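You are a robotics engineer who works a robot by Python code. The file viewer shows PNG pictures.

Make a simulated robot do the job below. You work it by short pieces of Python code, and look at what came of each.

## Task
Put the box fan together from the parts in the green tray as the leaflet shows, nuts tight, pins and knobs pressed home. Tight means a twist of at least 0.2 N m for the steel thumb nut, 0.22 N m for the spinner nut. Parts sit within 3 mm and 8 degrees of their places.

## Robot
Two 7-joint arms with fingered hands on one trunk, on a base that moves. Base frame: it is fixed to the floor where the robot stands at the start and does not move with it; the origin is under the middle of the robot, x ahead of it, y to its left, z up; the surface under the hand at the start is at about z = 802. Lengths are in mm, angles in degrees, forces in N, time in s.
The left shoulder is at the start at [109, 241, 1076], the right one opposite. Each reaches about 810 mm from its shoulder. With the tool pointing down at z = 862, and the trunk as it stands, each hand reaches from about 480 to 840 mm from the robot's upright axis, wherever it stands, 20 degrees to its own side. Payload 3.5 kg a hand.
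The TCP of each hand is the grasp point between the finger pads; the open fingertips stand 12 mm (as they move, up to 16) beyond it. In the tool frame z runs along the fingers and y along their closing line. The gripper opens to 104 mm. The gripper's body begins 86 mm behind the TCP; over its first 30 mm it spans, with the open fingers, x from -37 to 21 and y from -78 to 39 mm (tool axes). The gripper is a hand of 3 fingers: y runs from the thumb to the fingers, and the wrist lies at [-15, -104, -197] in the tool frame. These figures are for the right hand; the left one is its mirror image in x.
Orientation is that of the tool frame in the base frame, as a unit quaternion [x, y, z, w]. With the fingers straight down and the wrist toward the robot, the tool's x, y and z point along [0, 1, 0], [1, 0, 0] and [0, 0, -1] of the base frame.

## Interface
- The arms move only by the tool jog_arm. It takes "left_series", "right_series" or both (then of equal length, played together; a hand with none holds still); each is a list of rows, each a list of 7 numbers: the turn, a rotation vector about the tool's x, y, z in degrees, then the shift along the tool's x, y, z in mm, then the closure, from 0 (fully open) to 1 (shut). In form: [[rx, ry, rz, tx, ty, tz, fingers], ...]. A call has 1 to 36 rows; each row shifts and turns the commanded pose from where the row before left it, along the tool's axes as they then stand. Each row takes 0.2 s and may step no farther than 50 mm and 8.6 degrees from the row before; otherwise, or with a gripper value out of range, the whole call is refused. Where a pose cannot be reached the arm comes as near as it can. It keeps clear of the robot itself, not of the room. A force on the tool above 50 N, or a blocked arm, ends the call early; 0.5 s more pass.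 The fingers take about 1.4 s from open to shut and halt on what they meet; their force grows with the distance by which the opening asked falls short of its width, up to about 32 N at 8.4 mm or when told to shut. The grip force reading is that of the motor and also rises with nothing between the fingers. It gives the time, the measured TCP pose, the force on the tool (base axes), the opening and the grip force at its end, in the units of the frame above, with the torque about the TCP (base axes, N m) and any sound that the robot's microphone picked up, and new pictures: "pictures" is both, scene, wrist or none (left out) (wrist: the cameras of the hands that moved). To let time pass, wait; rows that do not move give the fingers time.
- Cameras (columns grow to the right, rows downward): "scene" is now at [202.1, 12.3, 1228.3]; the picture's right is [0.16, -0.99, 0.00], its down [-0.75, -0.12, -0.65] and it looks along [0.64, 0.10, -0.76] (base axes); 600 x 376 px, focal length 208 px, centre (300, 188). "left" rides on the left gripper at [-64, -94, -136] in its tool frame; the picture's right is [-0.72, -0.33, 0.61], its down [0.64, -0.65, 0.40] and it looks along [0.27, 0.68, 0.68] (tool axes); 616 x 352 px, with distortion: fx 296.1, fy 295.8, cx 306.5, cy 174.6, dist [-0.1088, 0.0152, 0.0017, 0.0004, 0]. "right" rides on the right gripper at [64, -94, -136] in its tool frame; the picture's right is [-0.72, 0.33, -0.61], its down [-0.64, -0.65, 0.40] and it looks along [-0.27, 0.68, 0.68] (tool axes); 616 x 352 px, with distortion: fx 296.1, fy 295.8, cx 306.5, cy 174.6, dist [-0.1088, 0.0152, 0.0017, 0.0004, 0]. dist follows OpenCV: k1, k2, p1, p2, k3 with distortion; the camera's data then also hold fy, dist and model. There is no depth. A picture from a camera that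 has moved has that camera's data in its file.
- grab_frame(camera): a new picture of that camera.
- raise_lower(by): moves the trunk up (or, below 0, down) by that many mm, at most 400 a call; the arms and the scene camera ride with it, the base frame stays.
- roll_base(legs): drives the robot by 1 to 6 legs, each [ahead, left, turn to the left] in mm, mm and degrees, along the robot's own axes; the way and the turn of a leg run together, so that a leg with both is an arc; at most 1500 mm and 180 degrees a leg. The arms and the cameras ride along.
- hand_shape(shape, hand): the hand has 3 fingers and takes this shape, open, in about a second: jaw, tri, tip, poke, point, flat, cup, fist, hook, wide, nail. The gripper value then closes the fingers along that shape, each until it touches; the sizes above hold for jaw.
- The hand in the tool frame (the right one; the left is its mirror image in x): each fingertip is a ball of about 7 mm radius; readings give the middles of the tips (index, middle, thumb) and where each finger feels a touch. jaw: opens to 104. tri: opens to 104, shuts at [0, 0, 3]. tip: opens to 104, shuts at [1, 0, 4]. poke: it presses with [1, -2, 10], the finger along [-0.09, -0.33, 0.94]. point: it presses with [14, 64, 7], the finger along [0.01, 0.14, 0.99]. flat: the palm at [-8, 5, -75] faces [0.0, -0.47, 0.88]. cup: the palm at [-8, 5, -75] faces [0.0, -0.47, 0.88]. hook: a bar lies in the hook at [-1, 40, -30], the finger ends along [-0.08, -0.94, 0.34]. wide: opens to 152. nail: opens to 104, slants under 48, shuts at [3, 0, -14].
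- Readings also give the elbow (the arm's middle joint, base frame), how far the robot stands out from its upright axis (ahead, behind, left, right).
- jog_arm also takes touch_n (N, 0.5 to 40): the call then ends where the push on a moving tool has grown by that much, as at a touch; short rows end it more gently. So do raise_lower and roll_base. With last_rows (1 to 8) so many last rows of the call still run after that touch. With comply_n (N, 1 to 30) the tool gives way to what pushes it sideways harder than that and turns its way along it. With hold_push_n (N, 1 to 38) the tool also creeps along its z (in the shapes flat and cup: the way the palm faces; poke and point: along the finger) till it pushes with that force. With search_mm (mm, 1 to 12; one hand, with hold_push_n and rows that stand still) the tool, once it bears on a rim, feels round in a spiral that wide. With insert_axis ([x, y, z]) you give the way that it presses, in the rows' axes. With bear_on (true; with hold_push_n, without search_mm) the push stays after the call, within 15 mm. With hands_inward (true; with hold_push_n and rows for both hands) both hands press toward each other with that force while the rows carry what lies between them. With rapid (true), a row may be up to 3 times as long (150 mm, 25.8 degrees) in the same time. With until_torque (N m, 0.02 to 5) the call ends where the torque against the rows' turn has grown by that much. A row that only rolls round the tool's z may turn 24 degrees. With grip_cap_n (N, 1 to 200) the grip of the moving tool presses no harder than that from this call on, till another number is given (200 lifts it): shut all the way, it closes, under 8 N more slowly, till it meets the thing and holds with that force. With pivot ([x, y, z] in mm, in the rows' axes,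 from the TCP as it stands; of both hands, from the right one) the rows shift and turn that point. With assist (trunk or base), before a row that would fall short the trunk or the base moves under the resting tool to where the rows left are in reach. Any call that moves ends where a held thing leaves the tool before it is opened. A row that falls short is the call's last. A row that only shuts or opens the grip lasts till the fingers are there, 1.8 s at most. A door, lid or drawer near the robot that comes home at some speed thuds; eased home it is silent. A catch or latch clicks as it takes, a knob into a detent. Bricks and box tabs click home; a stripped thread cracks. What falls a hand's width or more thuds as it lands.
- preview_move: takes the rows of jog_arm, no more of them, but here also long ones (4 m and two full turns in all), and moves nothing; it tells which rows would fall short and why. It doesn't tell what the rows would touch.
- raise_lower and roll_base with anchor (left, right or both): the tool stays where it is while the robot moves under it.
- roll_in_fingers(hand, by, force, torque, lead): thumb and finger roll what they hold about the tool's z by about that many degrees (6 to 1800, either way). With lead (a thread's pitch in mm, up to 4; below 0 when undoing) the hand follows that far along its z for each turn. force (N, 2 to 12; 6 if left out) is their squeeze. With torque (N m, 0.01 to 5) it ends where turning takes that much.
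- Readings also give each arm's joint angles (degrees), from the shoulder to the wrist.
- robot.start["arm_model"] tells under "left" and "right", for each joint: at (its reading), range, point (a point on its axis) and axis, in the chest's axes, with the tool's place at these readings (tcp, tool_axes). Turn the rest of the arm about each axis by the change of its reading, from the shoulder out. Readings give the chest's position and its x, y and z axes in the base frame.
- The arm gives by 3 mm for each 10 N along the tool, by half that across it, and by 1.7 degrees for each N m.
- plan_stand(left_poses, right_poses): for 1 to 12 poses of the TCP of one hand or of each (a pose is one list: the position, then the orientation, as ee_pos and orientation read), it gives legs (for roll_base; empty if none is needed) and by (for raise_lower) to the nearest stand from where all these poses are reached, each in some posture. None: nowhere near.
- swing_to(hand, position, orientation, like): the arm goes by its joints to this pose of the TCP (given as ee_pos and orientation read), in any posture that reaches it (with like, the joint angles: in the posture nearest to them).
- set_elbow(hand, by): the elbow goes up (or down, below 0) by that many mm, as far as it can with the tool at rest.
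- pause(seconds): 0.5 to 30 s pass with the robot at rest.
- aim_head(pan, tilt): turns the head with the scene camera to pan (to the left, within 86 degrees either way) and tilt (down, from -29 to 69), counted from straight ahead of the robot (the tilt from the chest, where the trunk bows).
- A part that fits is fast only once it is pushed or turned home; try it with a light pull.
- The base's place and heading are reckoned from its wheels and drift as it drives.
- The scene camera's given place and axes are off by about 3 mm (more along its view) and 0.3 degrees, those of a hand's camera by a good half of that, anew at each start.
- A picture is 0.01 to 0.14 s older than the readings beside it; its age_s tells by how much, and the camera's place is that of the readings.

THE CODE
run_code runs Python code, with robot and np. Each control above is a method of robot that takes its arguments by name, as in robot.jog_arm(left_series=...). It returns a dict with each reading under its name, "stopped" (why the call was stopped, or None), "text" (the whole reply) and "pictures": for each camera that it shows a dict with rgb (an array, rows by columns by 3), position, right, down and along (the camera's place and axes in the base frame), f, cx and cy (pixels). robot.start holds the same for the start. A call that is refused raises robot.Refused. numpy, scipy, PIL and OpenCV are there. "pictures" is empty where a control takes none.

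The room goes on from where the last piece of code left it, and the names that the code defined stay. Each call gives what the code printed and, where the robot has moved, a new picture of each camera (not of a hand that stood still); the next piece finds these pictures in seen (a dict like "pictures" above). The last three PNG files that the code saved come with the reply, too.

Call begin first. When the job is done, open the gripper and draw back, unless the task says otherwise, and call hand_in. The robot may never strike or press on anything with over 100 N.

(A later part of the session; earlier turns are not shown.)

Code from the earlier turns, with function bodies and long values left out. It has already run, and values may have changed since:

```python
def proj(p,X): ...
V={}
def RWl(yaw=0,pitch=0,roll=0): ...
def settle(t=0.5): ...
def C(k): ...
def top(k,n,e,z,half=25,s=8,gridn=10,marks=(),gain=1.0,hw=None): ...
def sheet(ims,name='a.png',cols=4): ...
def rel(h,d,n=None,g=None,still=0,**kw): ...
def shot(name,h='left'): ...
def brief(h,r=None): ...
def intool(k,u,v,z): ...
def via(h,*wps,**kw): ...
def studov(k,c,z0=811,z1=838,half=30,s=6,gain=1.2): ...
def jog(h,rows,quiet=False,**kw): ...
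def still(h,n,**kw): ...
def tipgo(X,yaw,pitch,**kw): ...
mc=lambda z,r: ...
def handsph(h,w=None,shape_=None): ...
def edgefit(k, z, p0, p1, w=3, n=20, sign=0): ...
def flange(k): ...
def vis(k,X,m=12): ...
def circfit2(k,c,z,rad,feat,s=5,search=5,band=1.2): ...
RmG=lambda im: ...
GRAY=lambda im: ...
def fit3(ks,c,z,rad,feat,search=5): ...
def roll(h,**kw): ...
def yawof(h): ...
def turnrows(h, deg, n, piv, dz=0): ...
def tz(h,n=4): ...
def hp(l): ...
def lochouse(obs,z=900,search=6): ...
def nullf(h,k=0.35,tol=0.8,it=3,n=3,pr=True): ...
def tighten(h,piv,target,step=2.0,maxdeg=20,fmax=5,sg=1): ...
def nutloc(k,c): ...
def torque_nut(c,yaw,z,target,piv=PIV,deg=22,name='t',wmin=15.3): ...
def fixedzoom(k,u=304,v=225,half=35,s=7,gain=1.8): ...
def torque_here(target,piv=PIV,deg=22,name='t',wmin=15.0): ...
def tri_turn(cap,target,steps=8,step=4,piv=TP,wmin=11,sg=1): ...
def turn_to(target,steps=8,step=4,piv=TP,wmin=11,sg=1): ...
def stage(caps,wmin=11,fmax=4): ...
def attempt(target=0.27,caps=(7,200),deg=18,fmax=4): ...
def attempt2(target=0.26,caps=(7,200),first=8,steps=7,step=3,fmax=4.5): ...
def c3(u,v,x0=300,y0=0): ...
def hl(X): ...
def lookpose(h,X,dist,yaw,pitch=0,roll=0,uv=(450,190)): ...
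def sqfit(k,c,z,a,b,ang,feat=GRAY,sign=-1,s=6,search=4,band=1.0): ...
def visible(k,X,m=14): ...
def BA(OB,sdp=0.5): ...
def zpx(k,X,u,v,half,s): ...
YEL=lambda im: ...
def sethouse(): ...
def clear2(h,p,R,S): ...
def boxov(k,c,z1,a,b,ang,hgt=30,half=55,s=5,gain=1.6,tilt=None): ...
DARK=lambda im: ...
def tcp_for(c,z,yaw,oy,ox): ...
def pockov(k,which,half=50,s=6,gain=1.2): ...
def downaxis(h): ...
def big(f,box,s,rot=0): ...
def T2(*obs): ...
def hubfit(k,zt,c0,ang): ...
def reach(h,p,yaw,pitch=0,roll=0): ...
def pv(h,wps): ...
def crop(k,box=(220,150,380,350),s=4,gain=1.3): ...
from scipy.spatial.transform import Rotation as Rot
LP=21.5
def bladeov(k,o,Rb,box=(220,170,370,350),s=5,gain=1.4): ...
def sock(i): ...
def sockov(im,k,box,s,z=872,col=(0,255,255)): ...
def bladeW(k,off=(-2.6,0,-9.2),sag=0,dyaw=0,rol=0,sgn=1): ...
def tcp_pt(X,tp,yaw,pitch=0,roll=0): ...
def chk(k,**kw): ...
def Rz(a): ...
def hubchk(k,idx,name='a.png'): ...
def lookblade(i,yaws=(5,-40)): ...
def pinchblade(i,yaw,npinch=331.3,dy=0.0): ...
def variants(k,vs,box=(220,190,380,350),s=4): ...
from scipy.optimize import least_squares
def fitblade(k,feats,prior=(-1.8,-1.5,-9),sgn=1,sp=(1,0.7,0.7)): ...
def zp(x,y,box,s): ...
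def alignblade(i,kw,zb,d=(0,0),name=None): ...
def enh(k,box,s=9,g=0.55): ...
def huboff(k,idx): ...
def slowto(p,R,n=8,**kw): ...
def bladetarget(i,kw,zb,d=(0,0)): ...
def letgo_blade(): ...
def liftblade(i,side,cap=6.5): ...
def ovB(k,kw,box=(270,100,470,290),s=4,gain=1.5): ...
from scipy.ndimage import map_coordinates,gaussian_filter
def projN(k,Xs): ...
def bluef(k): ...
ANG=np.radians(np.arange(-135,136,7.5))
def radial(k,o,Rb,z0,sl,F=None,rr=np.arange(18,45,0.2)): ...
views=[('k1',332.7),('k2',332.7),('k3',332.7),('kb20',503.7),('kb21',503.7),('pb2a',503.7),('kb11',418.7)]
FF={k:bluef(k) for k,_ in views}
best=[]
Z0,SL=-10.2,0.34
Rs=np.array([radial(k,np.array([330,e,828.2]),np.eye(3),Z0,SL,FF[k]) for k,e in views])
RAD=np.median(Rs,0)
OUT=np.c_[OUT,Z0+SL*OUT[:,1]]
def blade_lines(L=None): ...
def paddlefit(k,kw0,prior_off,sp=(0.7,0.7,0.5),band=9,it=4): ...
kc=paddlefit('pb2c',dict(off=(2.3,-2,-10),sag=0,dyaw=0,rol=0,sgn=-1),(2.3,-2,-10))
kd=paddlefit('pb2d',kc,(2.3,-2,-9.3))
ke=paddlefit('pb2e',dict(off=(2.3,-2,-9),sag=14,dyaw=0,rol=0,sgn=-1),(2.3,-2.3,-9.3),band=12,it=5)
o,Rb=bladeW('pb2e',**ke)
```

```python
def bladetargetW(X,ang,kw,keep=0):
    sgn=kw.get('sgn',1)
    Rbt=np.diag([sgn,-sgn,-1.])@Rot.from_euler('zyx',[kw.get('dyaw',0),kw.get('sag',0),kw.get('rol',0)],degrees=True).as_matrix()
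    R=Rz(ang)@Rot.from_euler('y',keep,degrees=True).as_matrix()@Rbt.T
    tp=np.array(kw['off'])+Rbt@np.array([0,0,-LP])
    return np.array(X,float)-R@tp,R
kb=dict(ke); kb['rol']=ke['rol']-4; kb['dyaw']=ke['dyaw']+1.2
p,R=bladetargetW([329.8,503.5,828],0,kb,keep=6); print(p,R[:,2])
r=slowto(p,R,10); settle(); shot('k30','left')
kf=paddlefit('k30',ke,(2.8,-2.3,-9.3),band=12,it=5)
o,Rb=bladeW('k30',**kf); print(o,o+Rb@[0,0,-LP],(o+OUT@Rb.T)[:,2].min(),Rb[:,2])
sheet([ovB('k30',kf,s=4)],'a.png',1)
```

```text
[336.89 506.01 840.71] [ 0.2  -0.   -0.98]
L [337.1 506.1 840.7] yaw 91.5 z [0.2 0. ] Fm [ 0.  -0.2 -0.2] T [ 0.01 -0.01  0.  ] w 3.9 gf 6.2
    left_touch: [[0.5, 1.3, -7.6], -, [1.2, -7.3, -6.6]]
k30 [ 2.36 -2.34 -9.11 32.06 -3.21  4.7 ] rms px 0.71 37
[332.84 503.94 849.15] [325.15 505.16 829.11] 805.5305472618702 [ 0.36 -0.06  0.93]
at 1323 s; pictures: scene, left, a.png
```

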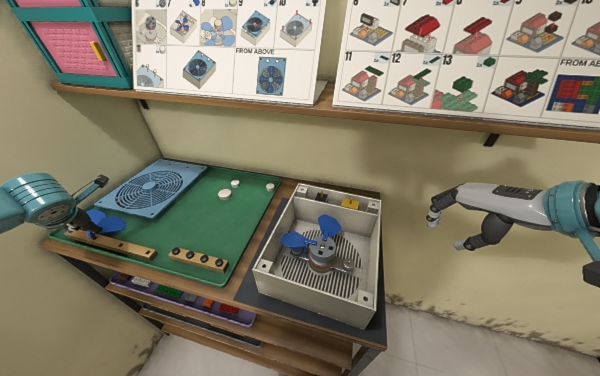

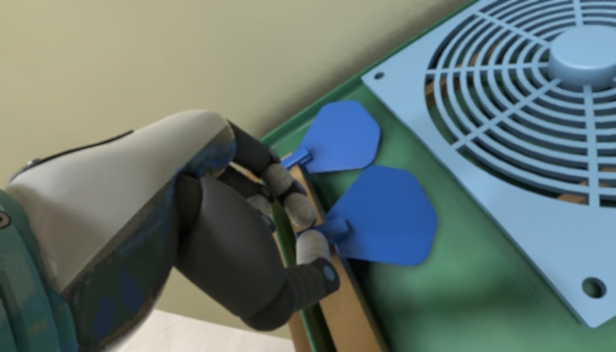

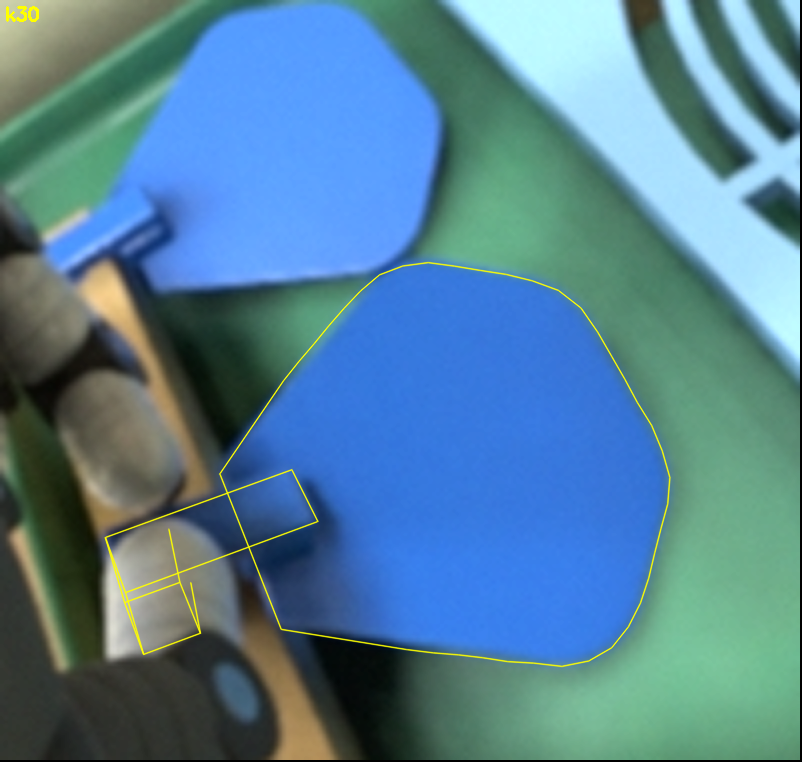

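```python
r=slowto([338.0,505.6,837.8],RWl(90.5),10); settle(); shot('k31','left')
kf=paddlefit('k31',dict(ke,sag=19),(2.6,-2.3,-9.2),band=12,it=5)
o,Rb=bladeW('k31',**kf); print(o,o+Rb@[0,0,-LP],(o+OUT@Rb.T)[:,2].min(),Rb[:,2])
sheet([ovB('k31',kf,s=4),enh('k31',(280,200,370,285))],'a.png',2)
```

```text
L [338.1 505.6 838. ] yaw 90.6 z [ 0. -0.] Fm [ 0.3 -0.1 -0. ] T [-0.03  0.01  0.  ] w 4.8 gf 6.6
    left_touch: [[-2.2, 1.6, -8.1], -, [-0.2, -7.4, -8.4]]
k31 [ 2.66 -2.35 -9.23 19.15  3.98  2.23] rms px 0.49 35
[335.39 503.24 847.4 ] [328.32 503.86 827.1 ] 805.7616914972151 [ 0.33 -0.03  0.94]
at 1326 s; pictures: scene, left, a.png
```

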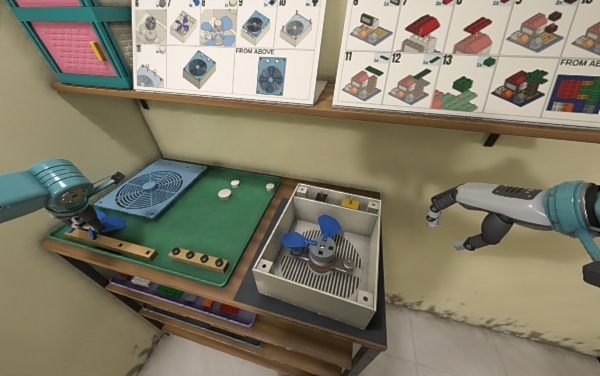

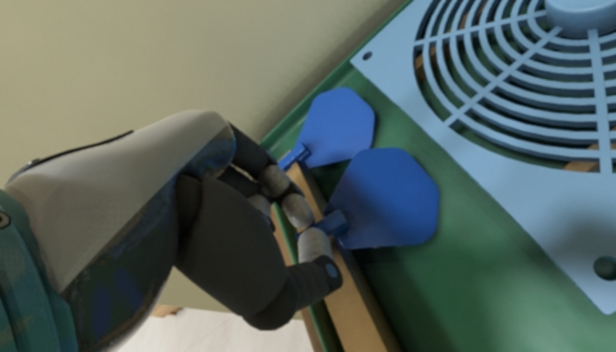

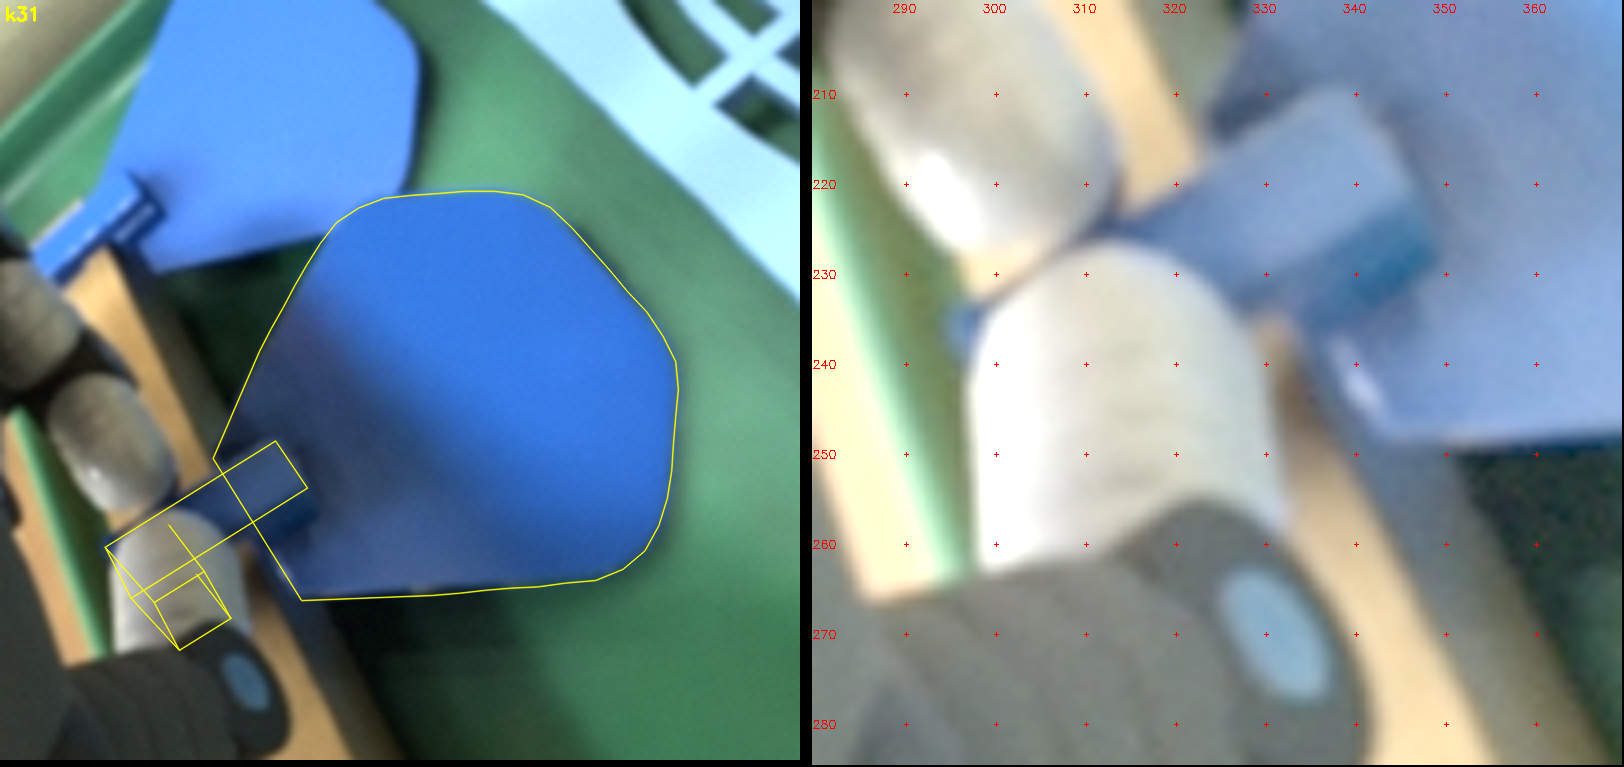

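```python
for k,kw in (('pb2c',kc),('pb2d',kd),('k31',kf)):
    o,Rb=bladeW(k,**kw); print(k,o,o+Rb@[0,0,-LP],np.degrees(np.arctan2(Rb[1,0],Rb[0,0])))
sheet([top('pb2e',330,503.7,823.8,half=15,s=16,gain=2.0,gridn=5)],'b.png',1)
r=slowto([339.0,505.9,837.0],RWl(86.8),8); settle(); shot('k32','left')
kf=paddlefit('k32',kf,(2.6,-2.3,-9.2),band=8,it=4)
o,Rb=bladeW('k32',**kf); print(o,o+Rb@[0,0,-LP],(o+OUT@Rb.T)[:,2].min(),Rb[:,2],np.degrees(np.arctan2(Rb[1,0],Rb[0,0])))
sheet([ovB('k32',kf,s=4),enh('k32',(280,200,370,285))],'a.png',2)
```

```text
pb2c [329.71 503.47 828.04] [329.75 505.34 806.62] -1.0427756424571106
pb2d [329.94 503.09 835.53] [329.38 505.37 814.16] -1.0718316160637458
k31 [335.39 503.24 847.4 ] [328.32 503.86 827.1 ] 5.540617927389697
L [338.9 505.9 836.9] yaw 86.6 z [-0.  0.] Fm [-0.3 -0.   0.2] T [ 0.   -0.03  0.01] w 4.8 gf 6.9
    left_touch: [[1.2, 2.3, -9.0], -, [0.2, -8.1, -6.9]]
k32 [ 2.98 -2.41 -9.28 15.57 -2.93  8.45] rms px 0.52 36
[335.57 503.64 846.45] [329.93 507.07 825.98] 805.7916071244226 [ 0.26 -0.16  0.95] -3.8700895312595005
at 1329 s; pictures: scene, left, b.png, a.png
```

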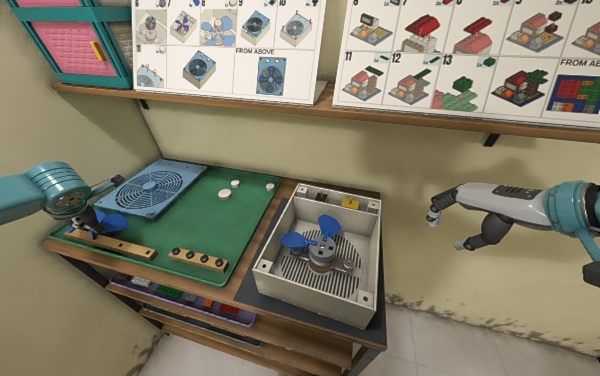

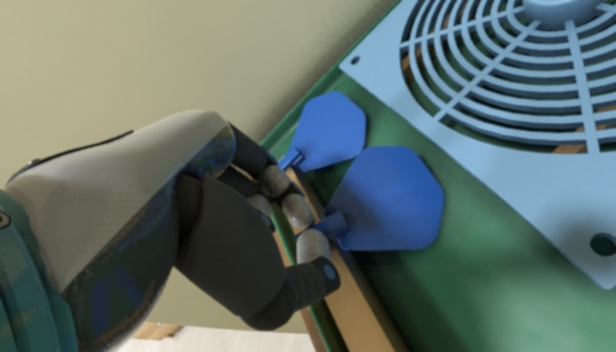

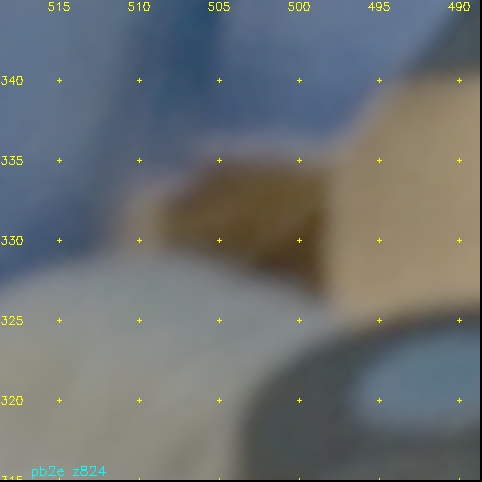

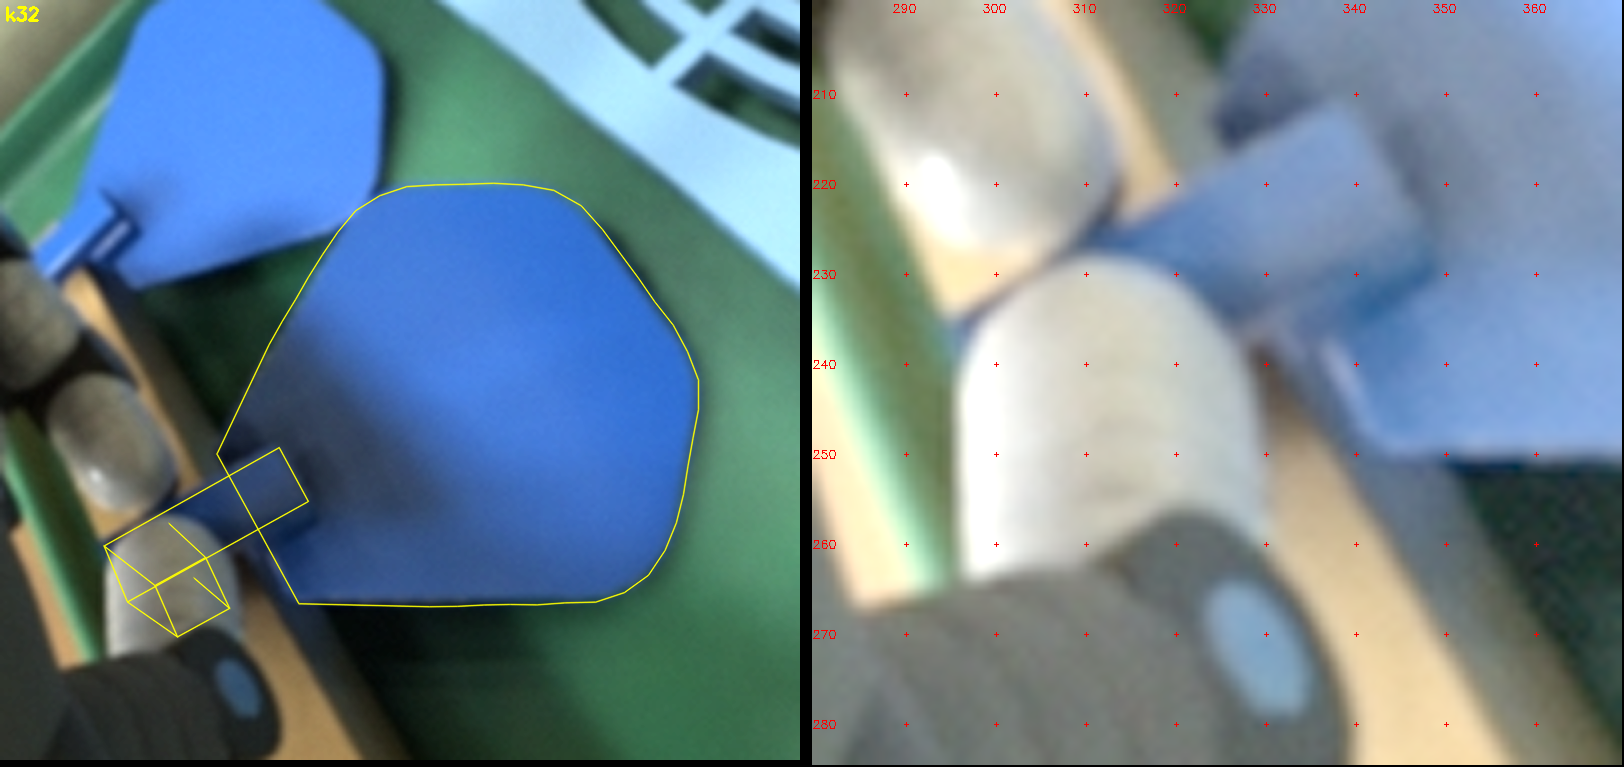

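```python
def fitB(k,pr=(2.7,-2.3,-9.25),band=8):
    global kf
    shot(k,'left'); kf=paddlefit(k,kf,pr,band=band,it=4)
    o,Rb=bladeW(k,**kf); b=o+Rb@[0,0,-LP]
    print('top',o,'bottom',b,'padmin %.1f'%(o+OUT@Rb.T)[:,2].min(),'up',Rb[:,2],'yaw %.1f'%np.degrees(np.arctan2(Rb[1,0],Rb[0,0])))
    return o,b,Rb
r=slowto([338.6,504.5,836.7],RWl(88.3),6); settle()
o,b,Rb=fitB('k33')
sheet([ovB('k33',kf,s=4),enh('k33',(280,200,370,285))],'a.png',2)
```

```text
L [338.7 504.3 836.8] yaw 88.2 z [-0.  0.] Fm [ 0.2  0.  -0.2] T [0.03 0.   0.01] w 4.2 gf 6.7
    left_touch: [[0.0, 3.4, -7.7], -, [-0.9, -7.1, -8.2]]
k33 [ 2.61 -2.36 -9.21 18.7  -5.75  0.74] rms px 0.53 39
top [336.07 501.92 846.19] bottom [329.1  502.46 825.86] padmin 806.3 up [ 0.32 -0.03  0.95] yaw -7.5
at 1331 s; pictures: scene, a.png
```

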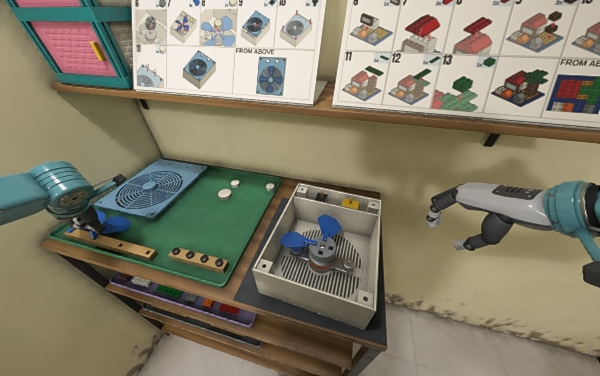

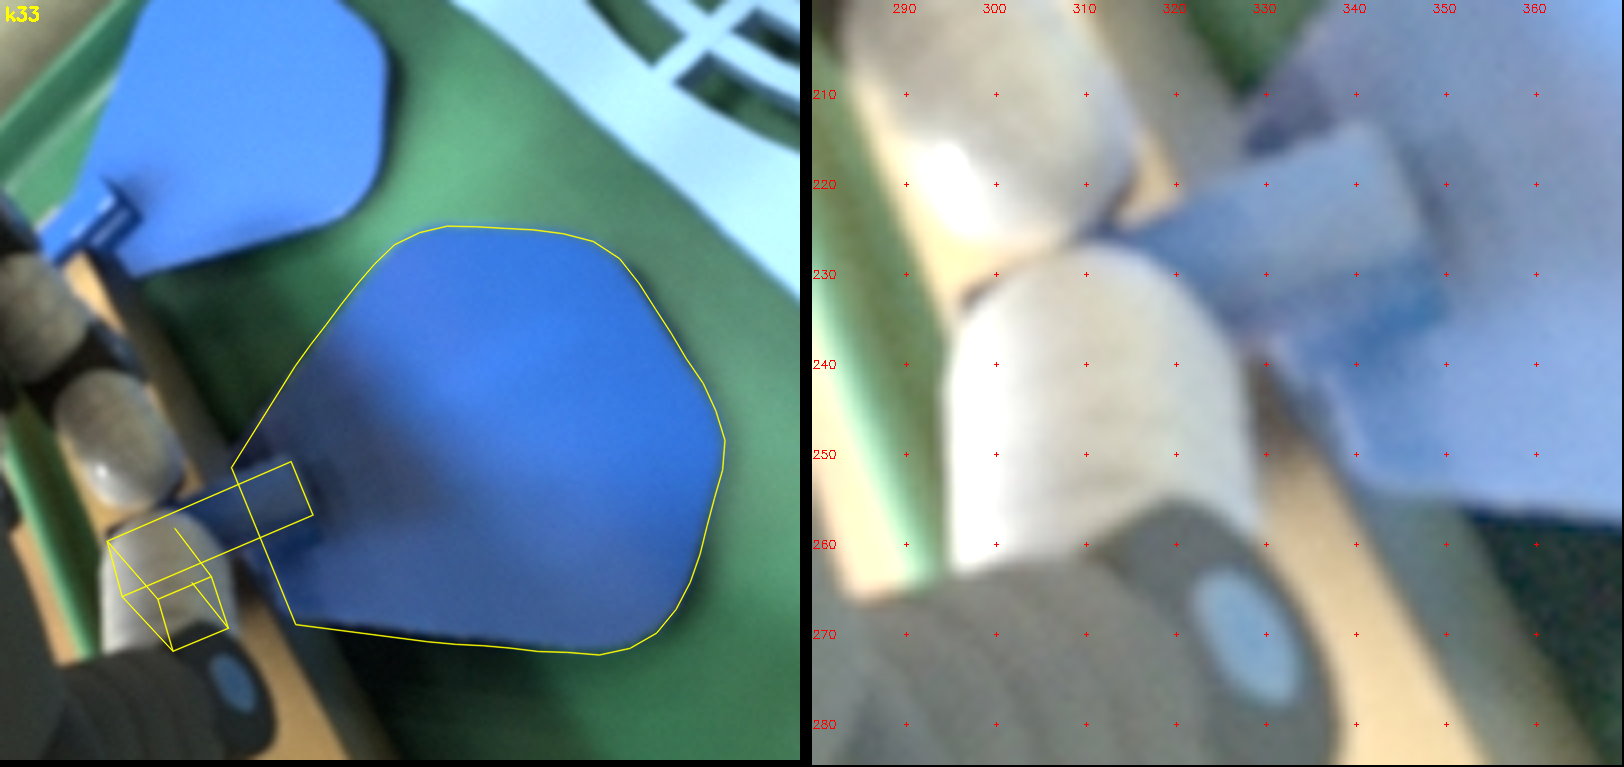

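```python
r=slowto([338.5,505.8,836.5],RWl(91.5),5); settle()
o,b,Rb=fitB('k34')
d=np.array([329.6,505.2])-b[:2]; print('err',d)
if np.abs(d).max()<1.3:
    r=rel('left',[d[0]*0.7-0.9,d[1]*0.7,-4.5],n=8,touch_n=0.9); print(r['stopped']); r=still('left',3)
    o,b,Rb=fitB('k35'); kk='k35'
else: kk='k34'
sheet([ovB(kk,kf,s=4),enh(kk,(280,200,370,285))],'a.png',2)
```

```text
L [338.9 506.  836.6] yaw 91.5 z [ 0.01 -0.  ] Fm [ 0.3 -0.1 -0.4] T [-0.02  0.01  0.03] w 4.2 gf 6.8
    left_touch: [[0.4, 3.1, -7.9], -, [1.4, -7.3, -8.1]]
k34 [ 3.04 -2.5  -9.32 20.38 -3.2  -0.98] rms px 0.6 39
top [335.99 503.78 846.01] bottom [328.63 503.19 825.81] padmin 805.3 up [0.34 0.03 0.94] yaw -2.3
err [0.97 2.01]
at 1333 s; pictures: scene, left, a.png
```

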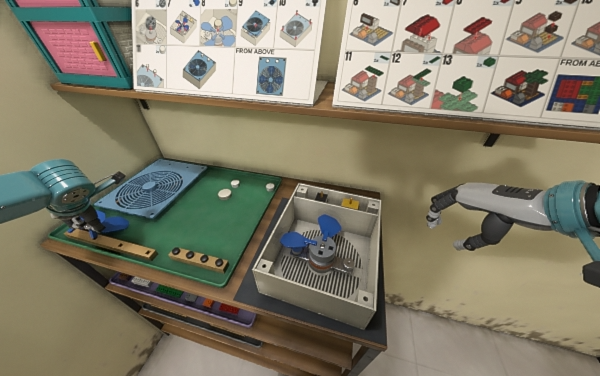

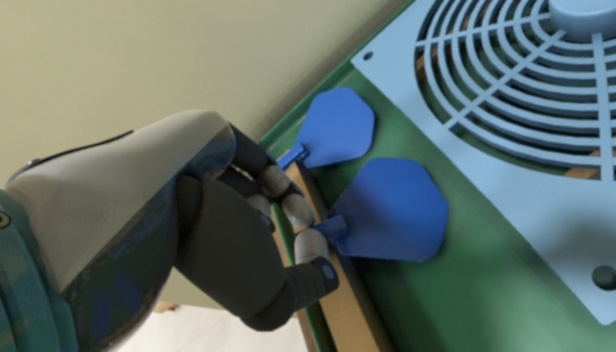

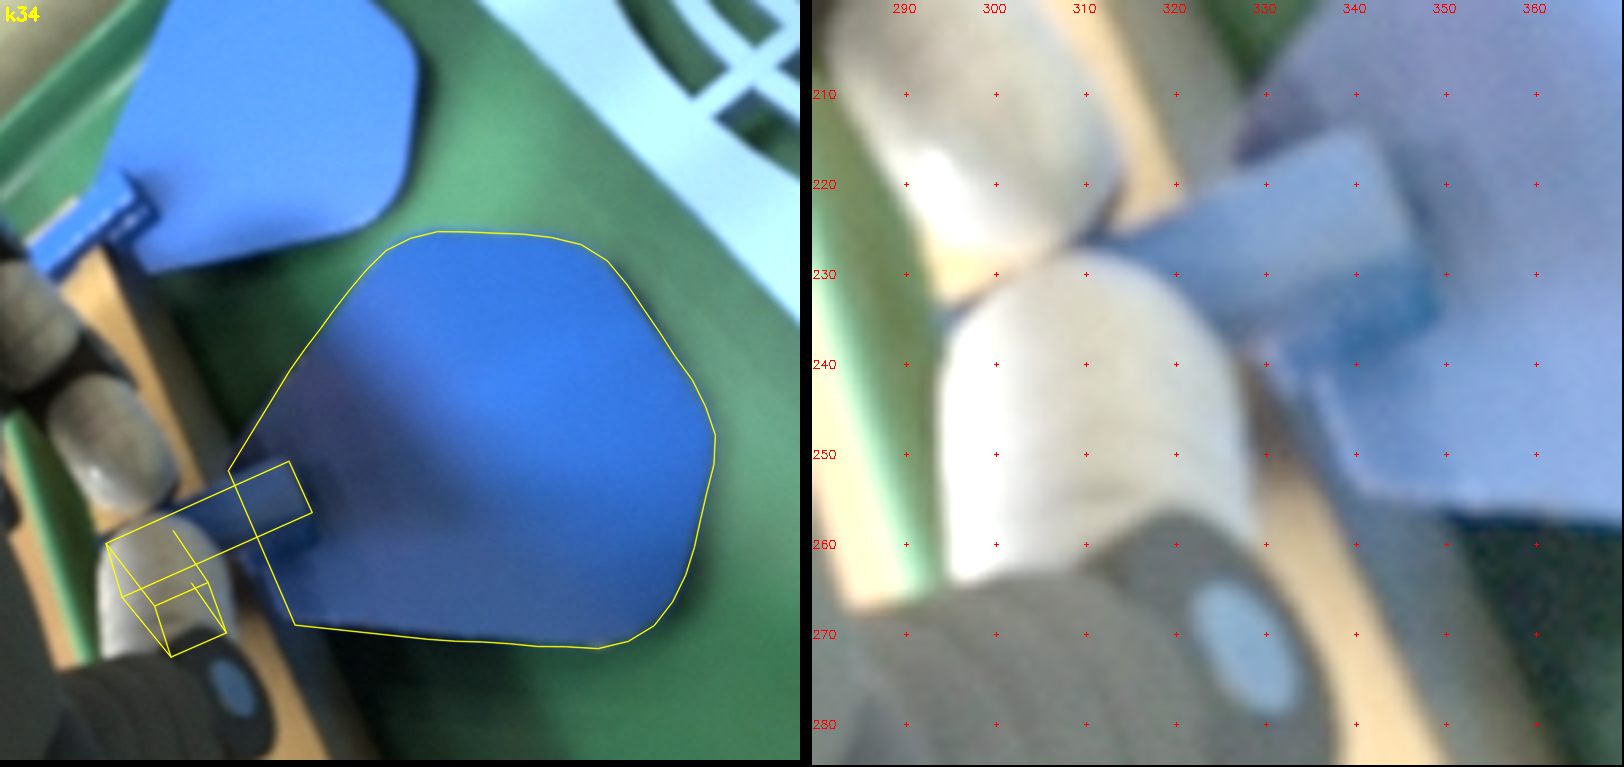

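```python
for it in range(4):
    d=np.array([329.5,505.0])-b[:2]; print('err',d)
    if np.abs(d).max()<0.9: break
    r=rel('left',[d[0]*0.8,d[1]*0.8,0],n=3,still=2)
    o,b,Rb=fitB('k35')
d=np.array([329.5,505.0])-b[:2]; print('final err',d)
if np.abs(d).max()<1.0:
    r=rel('left',[d[0]*0.5-1.0,d[1]*0.5,-4.5],n=8,touch_n=0.9); print(r['stopped']); r=still('left',3)
    o,b,Rb=fitB('k35')
sheet([ovB('k35',kf,s=4),enh('k35',(280,200,370,285))],'a.png',2)
```

```text
err [0.87 1.81]
L [339.9 507.7 836.9] yaw 91.5 z [ 0.01 -0.  ] Fm [-0.1 -0.1 -0.1] T [ 0.01 -0.02  0.02] w 4.2 gf 6.4
    left_touch: [[1.1, 4.0, -7.2], -, [1.5, -7.2, -7.8]]
k35 [ 2.96 -2.42 -9.32 20.44 -3.87 -0.44] rms px 0.54 39
top [336.77 505.4  846.23] bottom [329.4  505.03 826.04] padmin 805.4 up [0.34 0.02 0.94] yaw -2.8
err [ 0.1  -0.03]
final err [ 0.1  -0.03]
L [339.6 507.9 836.4] yaw 91.5 z [ 0.01 -0.  ] F [-0.1  0.5  0.1] T [0.01 0.   0.  ] w 3.9 gf 6.3 STOP stopped in row 4 (left hand): the force on the tool changed by as much as w
    left_touch: [[0.9, 1.8, -7.1], -, [-0.2, -8.6, -7.6]]
stopped in row 4 (left hand): the force on the tool changed by as much as was asked; the commanded pose now lies on the row's line, as far along as the tool got
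L [339.7 507.6 836.4] yaw 91.5 z [ 0.01 -0.  ] Fm [0.  0.2 0.3] T [-0.01 -0.   -0.02] w 3.9 gf 6.7
    left_touch: [[0.7, 2.7, -7.8], -, [0.5, -8.2, -8.3]]
k35 [ 3.3  -2.47 -9.34 17.3  -5.76  4.31] rms px 0.58 39
top [336.34 505.06 845.69] bottom [330.04 506.36 825.18] padmin 806.2 up [ 0.29 -0.06  0.95] yaw -3.2
at 1336 s; pictures: scene, a.png
```

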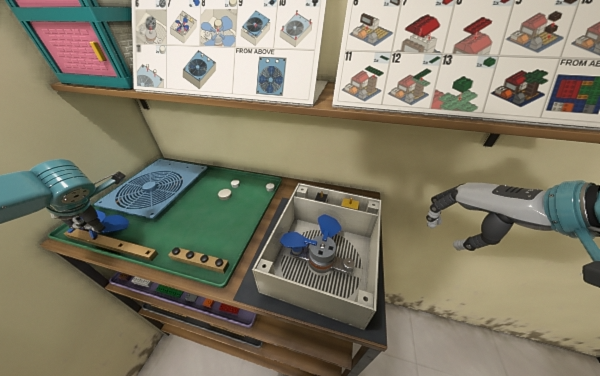

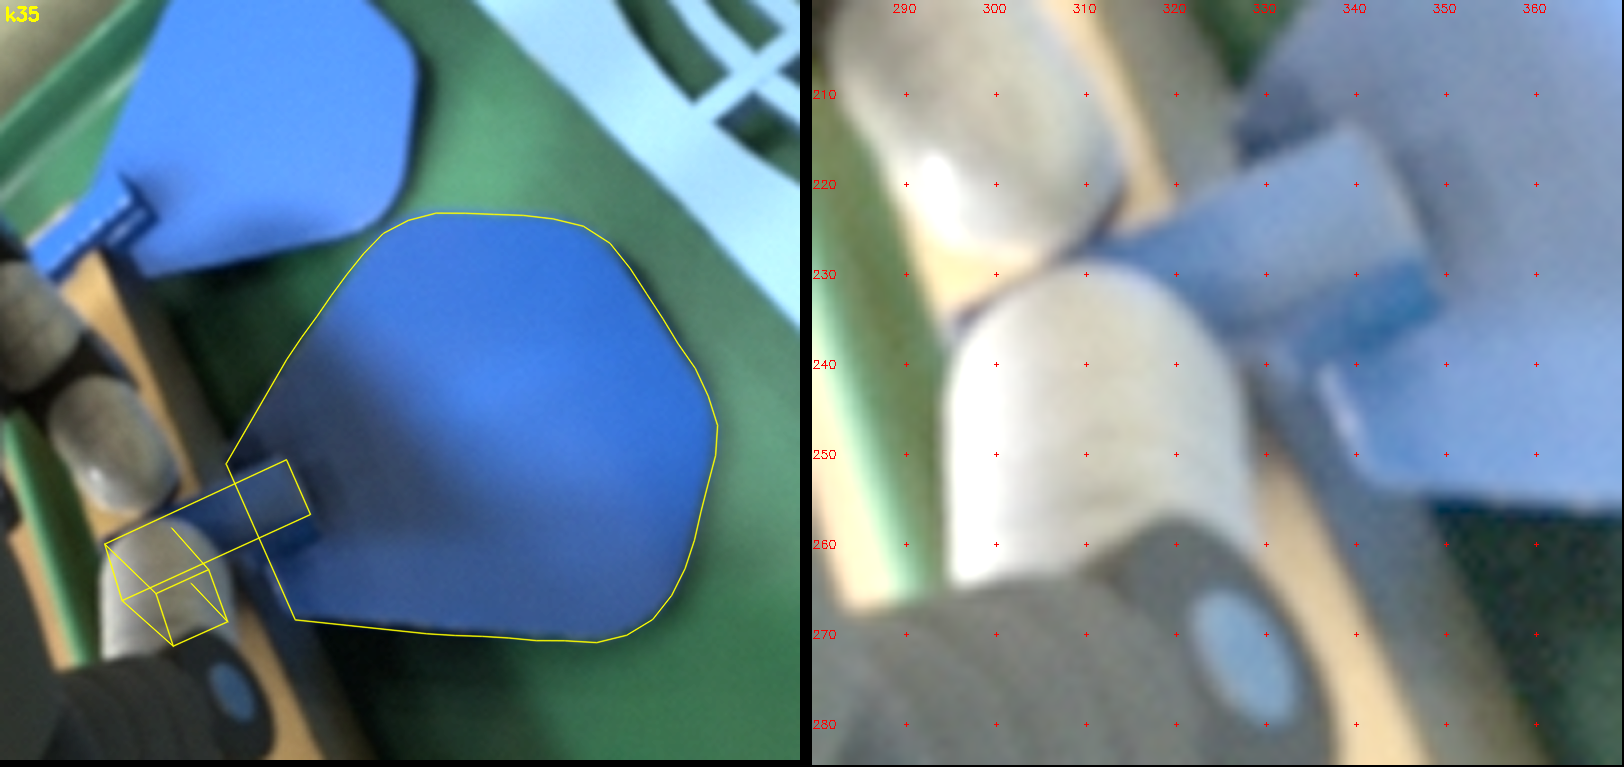

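```python
r=rel('left',[0,0,1.0],n=2); r=rel('left',[-0.2,-1.6,0],n=3,still=2)
o,b,Rb=fitB('k36')
r=rel('left',[-1.0,0,-5],n=8,touch_n=1.0); print(r['stopped']); r=still('left',3)
o,b,Rb=fitB('k37')
sheet([ovB('k37',kf,s=4),enh('k37',(280,200,370,285))],'a.png',2)
```

```text
L [339.7 507.6 837.2] yaw 91.5 z [ 0.01 -0.  ] F [ 0.3 -1.2  0.3] T [0.01 0.02 0.03] w 4.1 gf 6.1
    left_touch: [[0.6, 2.5, -7.5], -, [1.0, -7.4, -6.9]]
L [339.7 505.9 837. ] yaw 91.5 z [ 0.01 -0.  ] Fm [ 0.1 -0.1 -0.2] T [ 0.02 -0.01  0.02] w 4.1 gf 6.3
    left_touch: [[0.4, 2.3, -8.0], -, [0.8, -8.3, -7.3]]
k36 [ 3.11 -2.44 -9.33 17.47 -5.73  5.67] rms px 0.55 39
top [336.48 503.51 846.17] bottom [330.09 505.35 825.72] padmin 805.7 up [ 0.3  -0.09  0.95] yaw -2.6
L [339.2 505.9 834.5] yaw 91.5 z [ 0.01 -0.  ] F [0.4 0.7 0.6] T [ 0.01 -0.02  0.01] w 4.1 gf 6.5 STOP stopped in row 7 (left hand): the force on the tool changed by as much as w
    left_touch: [[1.1, 2.3, -7.9], -, [0.1, -7.8, -8.5]]
stopped in row 7 (left hand): the force on the tool changed by as much as was asked; the commanded pose now lies on the row's line, as far along as the tool got
L [339.2 505.9 834.5] yaw 91.5 z [ 0.01 -0.  ] Fm [-0.3  0.   0.3] T [-0.02  0.01  0.02] w 4.1 gf 6.5
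    left_touch: [[0.9, 2.5, -7.8], -, [0.4, -7.8, -7.1]]
k37 [ 3.2  -2.45 -9.34 15.45 -4.16  4.19] rms px 0.52 39
top [335.48 503.25 844.01] bottom [329.83 504.54 823.3 ] padmin 806.2 up [ 0.26 -0.06  0.96] yaw -1.7
at 1341 s; pictures: scene, a.png
```

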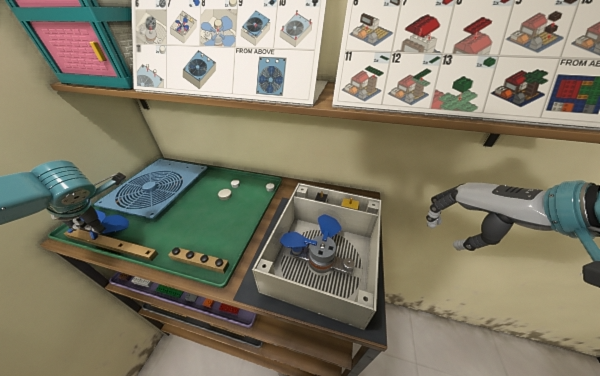

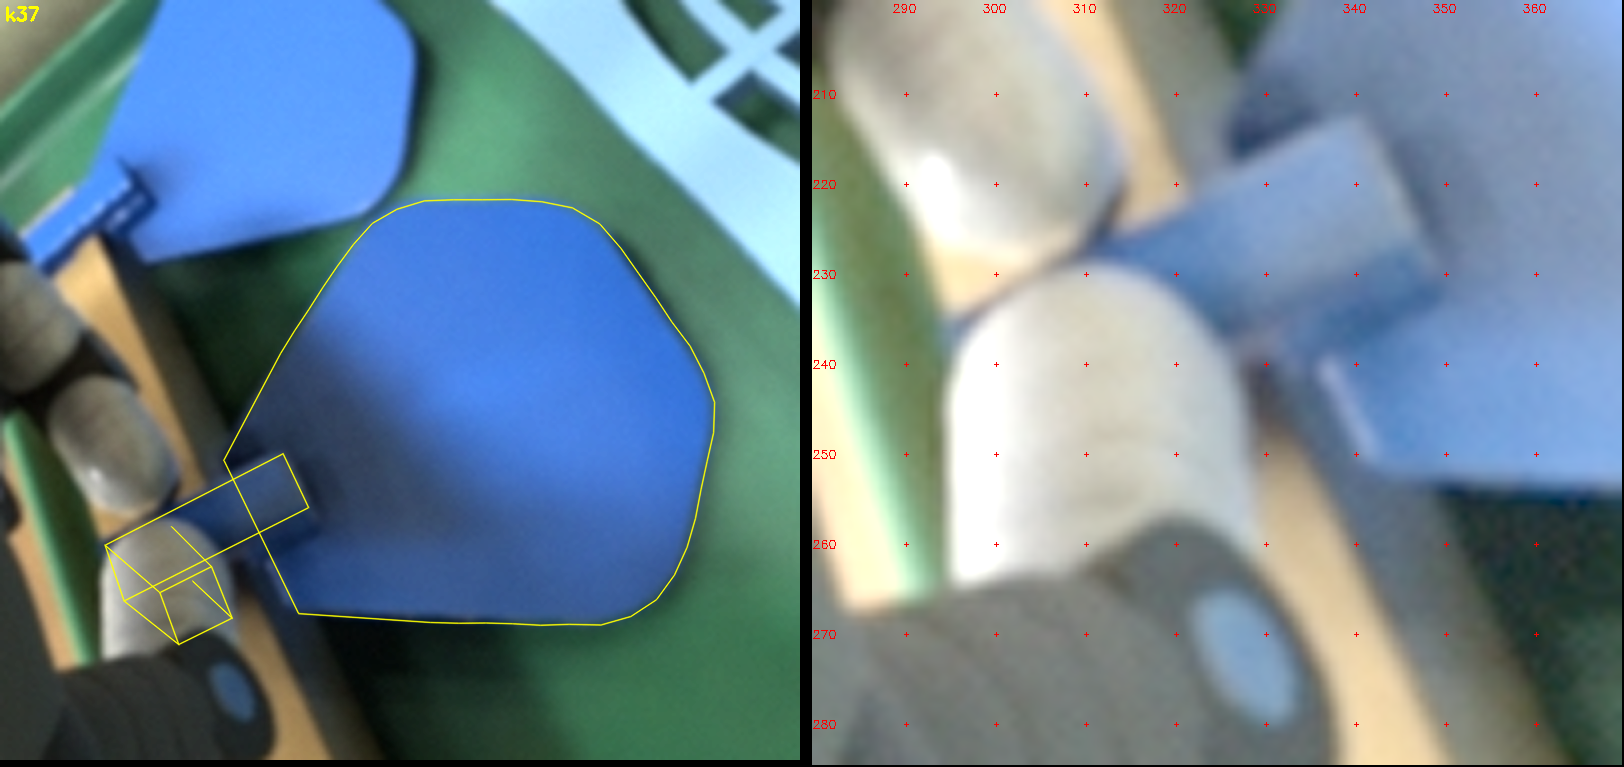

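```python
r=rel('left',[0.3,0,0],n=1)
r=rel('left',[-0.8,0,-4],n=7,touch_n=1.6); print(r['stopped']); r=still('left',3)
o,b,Rb=fitB('k38')
sheet([ovB('k38',kf,s=4),enh('k38',(280,200,370,285))],'a.png',2)
```

```text
L [339.3 505.7 834.8] yaw 91.5 z [ 0.01 -0.  ] F [-0.6 -0.1  1.5] T [0. 0. 0.] w 4.1 gf 6.0
    left_touch: [[0.3, 1.6, -7.4], -, [-0.4, -8.3, -7.8]]
L [339.4 505.7 835.1] yaw 91.5 z [ 0.01 -0.  ] F [0.2 0.5 0.7] T [ 0.01 -0.02 -0.01] w 4.0 gf 6.7 STOP stopped in row 4 (left hand): the force on the tool changed by as much as w
    left_touch: [[1.2, 1.8, -7.8], -, [-0.3, -7.6, -8.3]]
stopped in row 4 (left hand): the force on the tool changed by as much as was asked; the commanded pose now lies on the row's line, as far along as the tool got
L [339.4 505.7 835.1] yaw 91.5 z [ 0.01 -0.  ] Fm [-0.1  0.4  0.7] T [-0.04 -0.01 -0.04] w 4.0 gf 7.0
    left_touch: [[0.7, 2.5, -8.5], -, [-0.1, -7.4, -7.7]]
k38 [ 3.29 -2.5  -9.34 15.71 -4.96  5.28] rms px 0.55 39
top [335.48 503.17 844.41] bottom [329.74 504.85 823.76] padmin 805.9 up [ 0.27 -0.08  0.96] yaw -2.2
at 1343 s; pictures: scene, a.png
```

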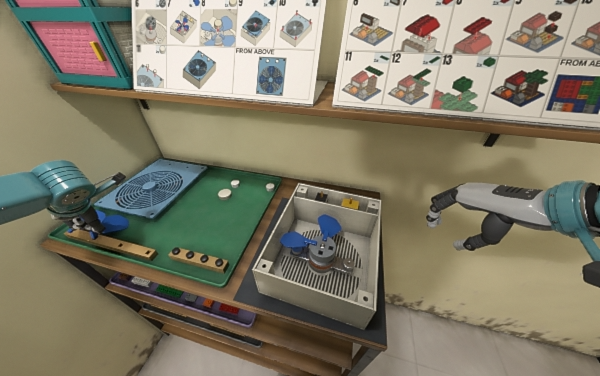

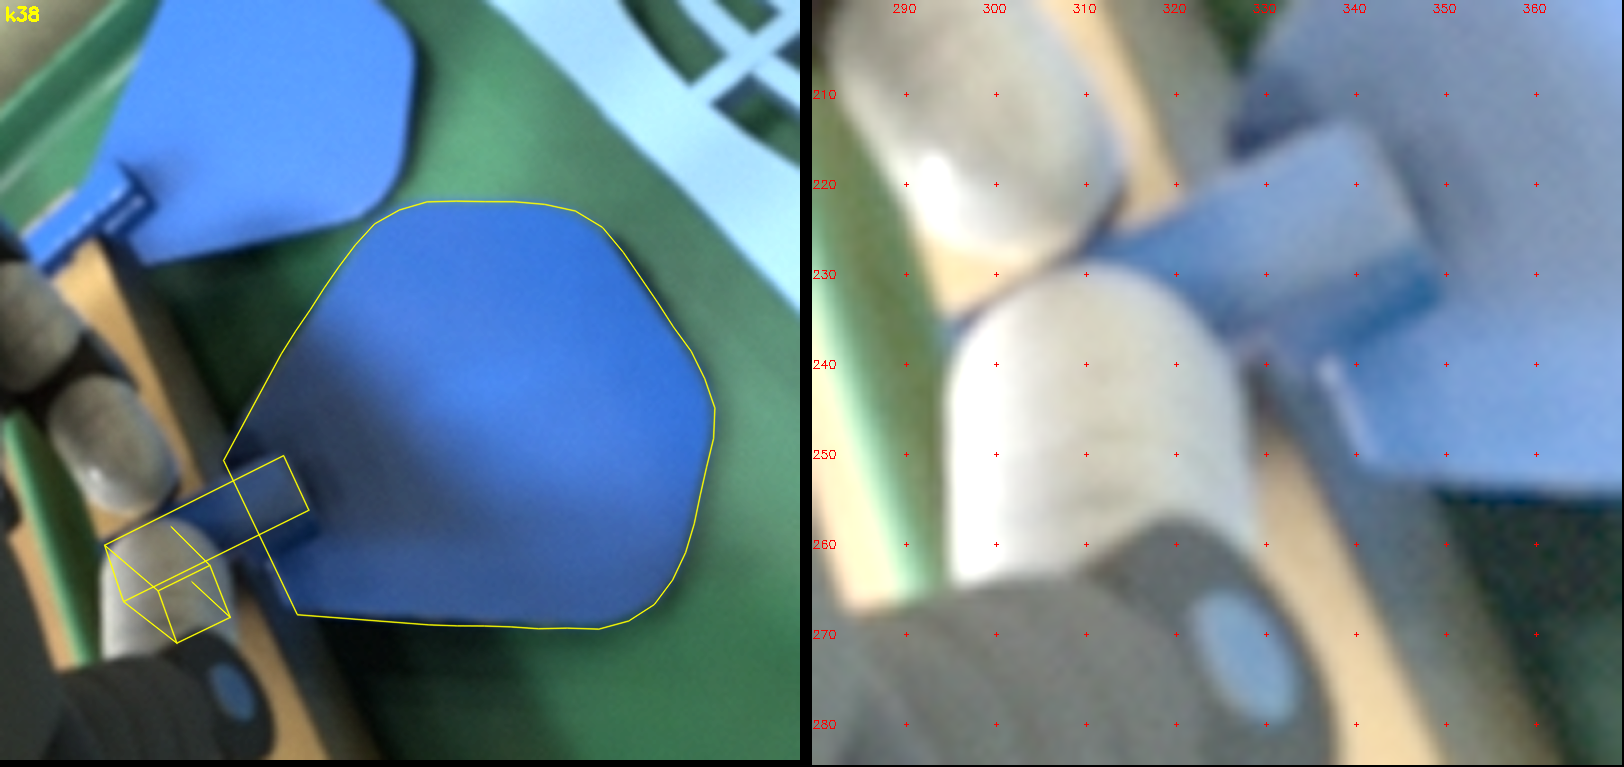

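```python
r=rel('left',[0,0,0.4],n=1)
r=rel('left',[1.1,0,0],n=3,still=2)
r=rel('left',[-0.6,0,-4],n=7,touch_n=1.6); print(r['stopped']); r=still('left',3)
o,b,Rb=fitB('k39')
sheet([ovB('k39',kf,s=4),enh('k39',(280,200,370,285))],'a.png',2)
```

```text
L [338.8 505.7 835.5] yaw 91.5 z [ 0.01 -0.  ] F [-1.   1.8  0. ] T [-0.01 -0.01  0.  ] w 4.1 gf 6.5
    left_touch: [[1.2, 1.7, -8.2], -, [0.2, -8.0, -8.0]]
L [340.1 505.8 835.3] yaw 91.5 z [ 0.01 -0.  ] Fm [-1.4  0.5  1.1] T [-0.03 -0.02 -0.03] w 4.1 gf 6.9
    left_touch: [[0.4, 2.2, -8.2], -, [1.3, -7.6, -7.6]]
L [340.3 505.8 834.4] yaw 91.5 z [ 0.01 -0.  ] F [-0.2  0.3  0.5] T [ 0.   -0.01 -0.05] w 4.3 gf 6.5 STOP stopped in row 4 (left hand): the force on the tool changed by as much as w
    left_touch: [[1.6, 2.5, -7.4], -, [0.8, -7.8, -7.2]]
stopped in row 4 (left hand): the force on the tool changed by as much as was asked; the commanded pose now lies on the row's line, as far along as the tool got
L [340.3 505.8 834.4] yaw 91.5 z [ 0.01 -0.  ] Fm [ 0.2 -0.1  0.1] T [0.02 0.01 0.01] w 4.3 gf 6.5
    left_touch: [[0.7, 1.6, -7.7], -, [0.6, -7.3, -8.5]]
k39 [ 3.71 -2.49 -9.4  17.41 -4.66  4.4 ] rms px 0.57 39
top [336.7  503.54 843.96] bottom [330.36 504.91 823.47] padmin 804.2 up [ 0.3  -0.06  0.95] yaw -2.0
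at 1346 s; pictures: scene, a.png
```

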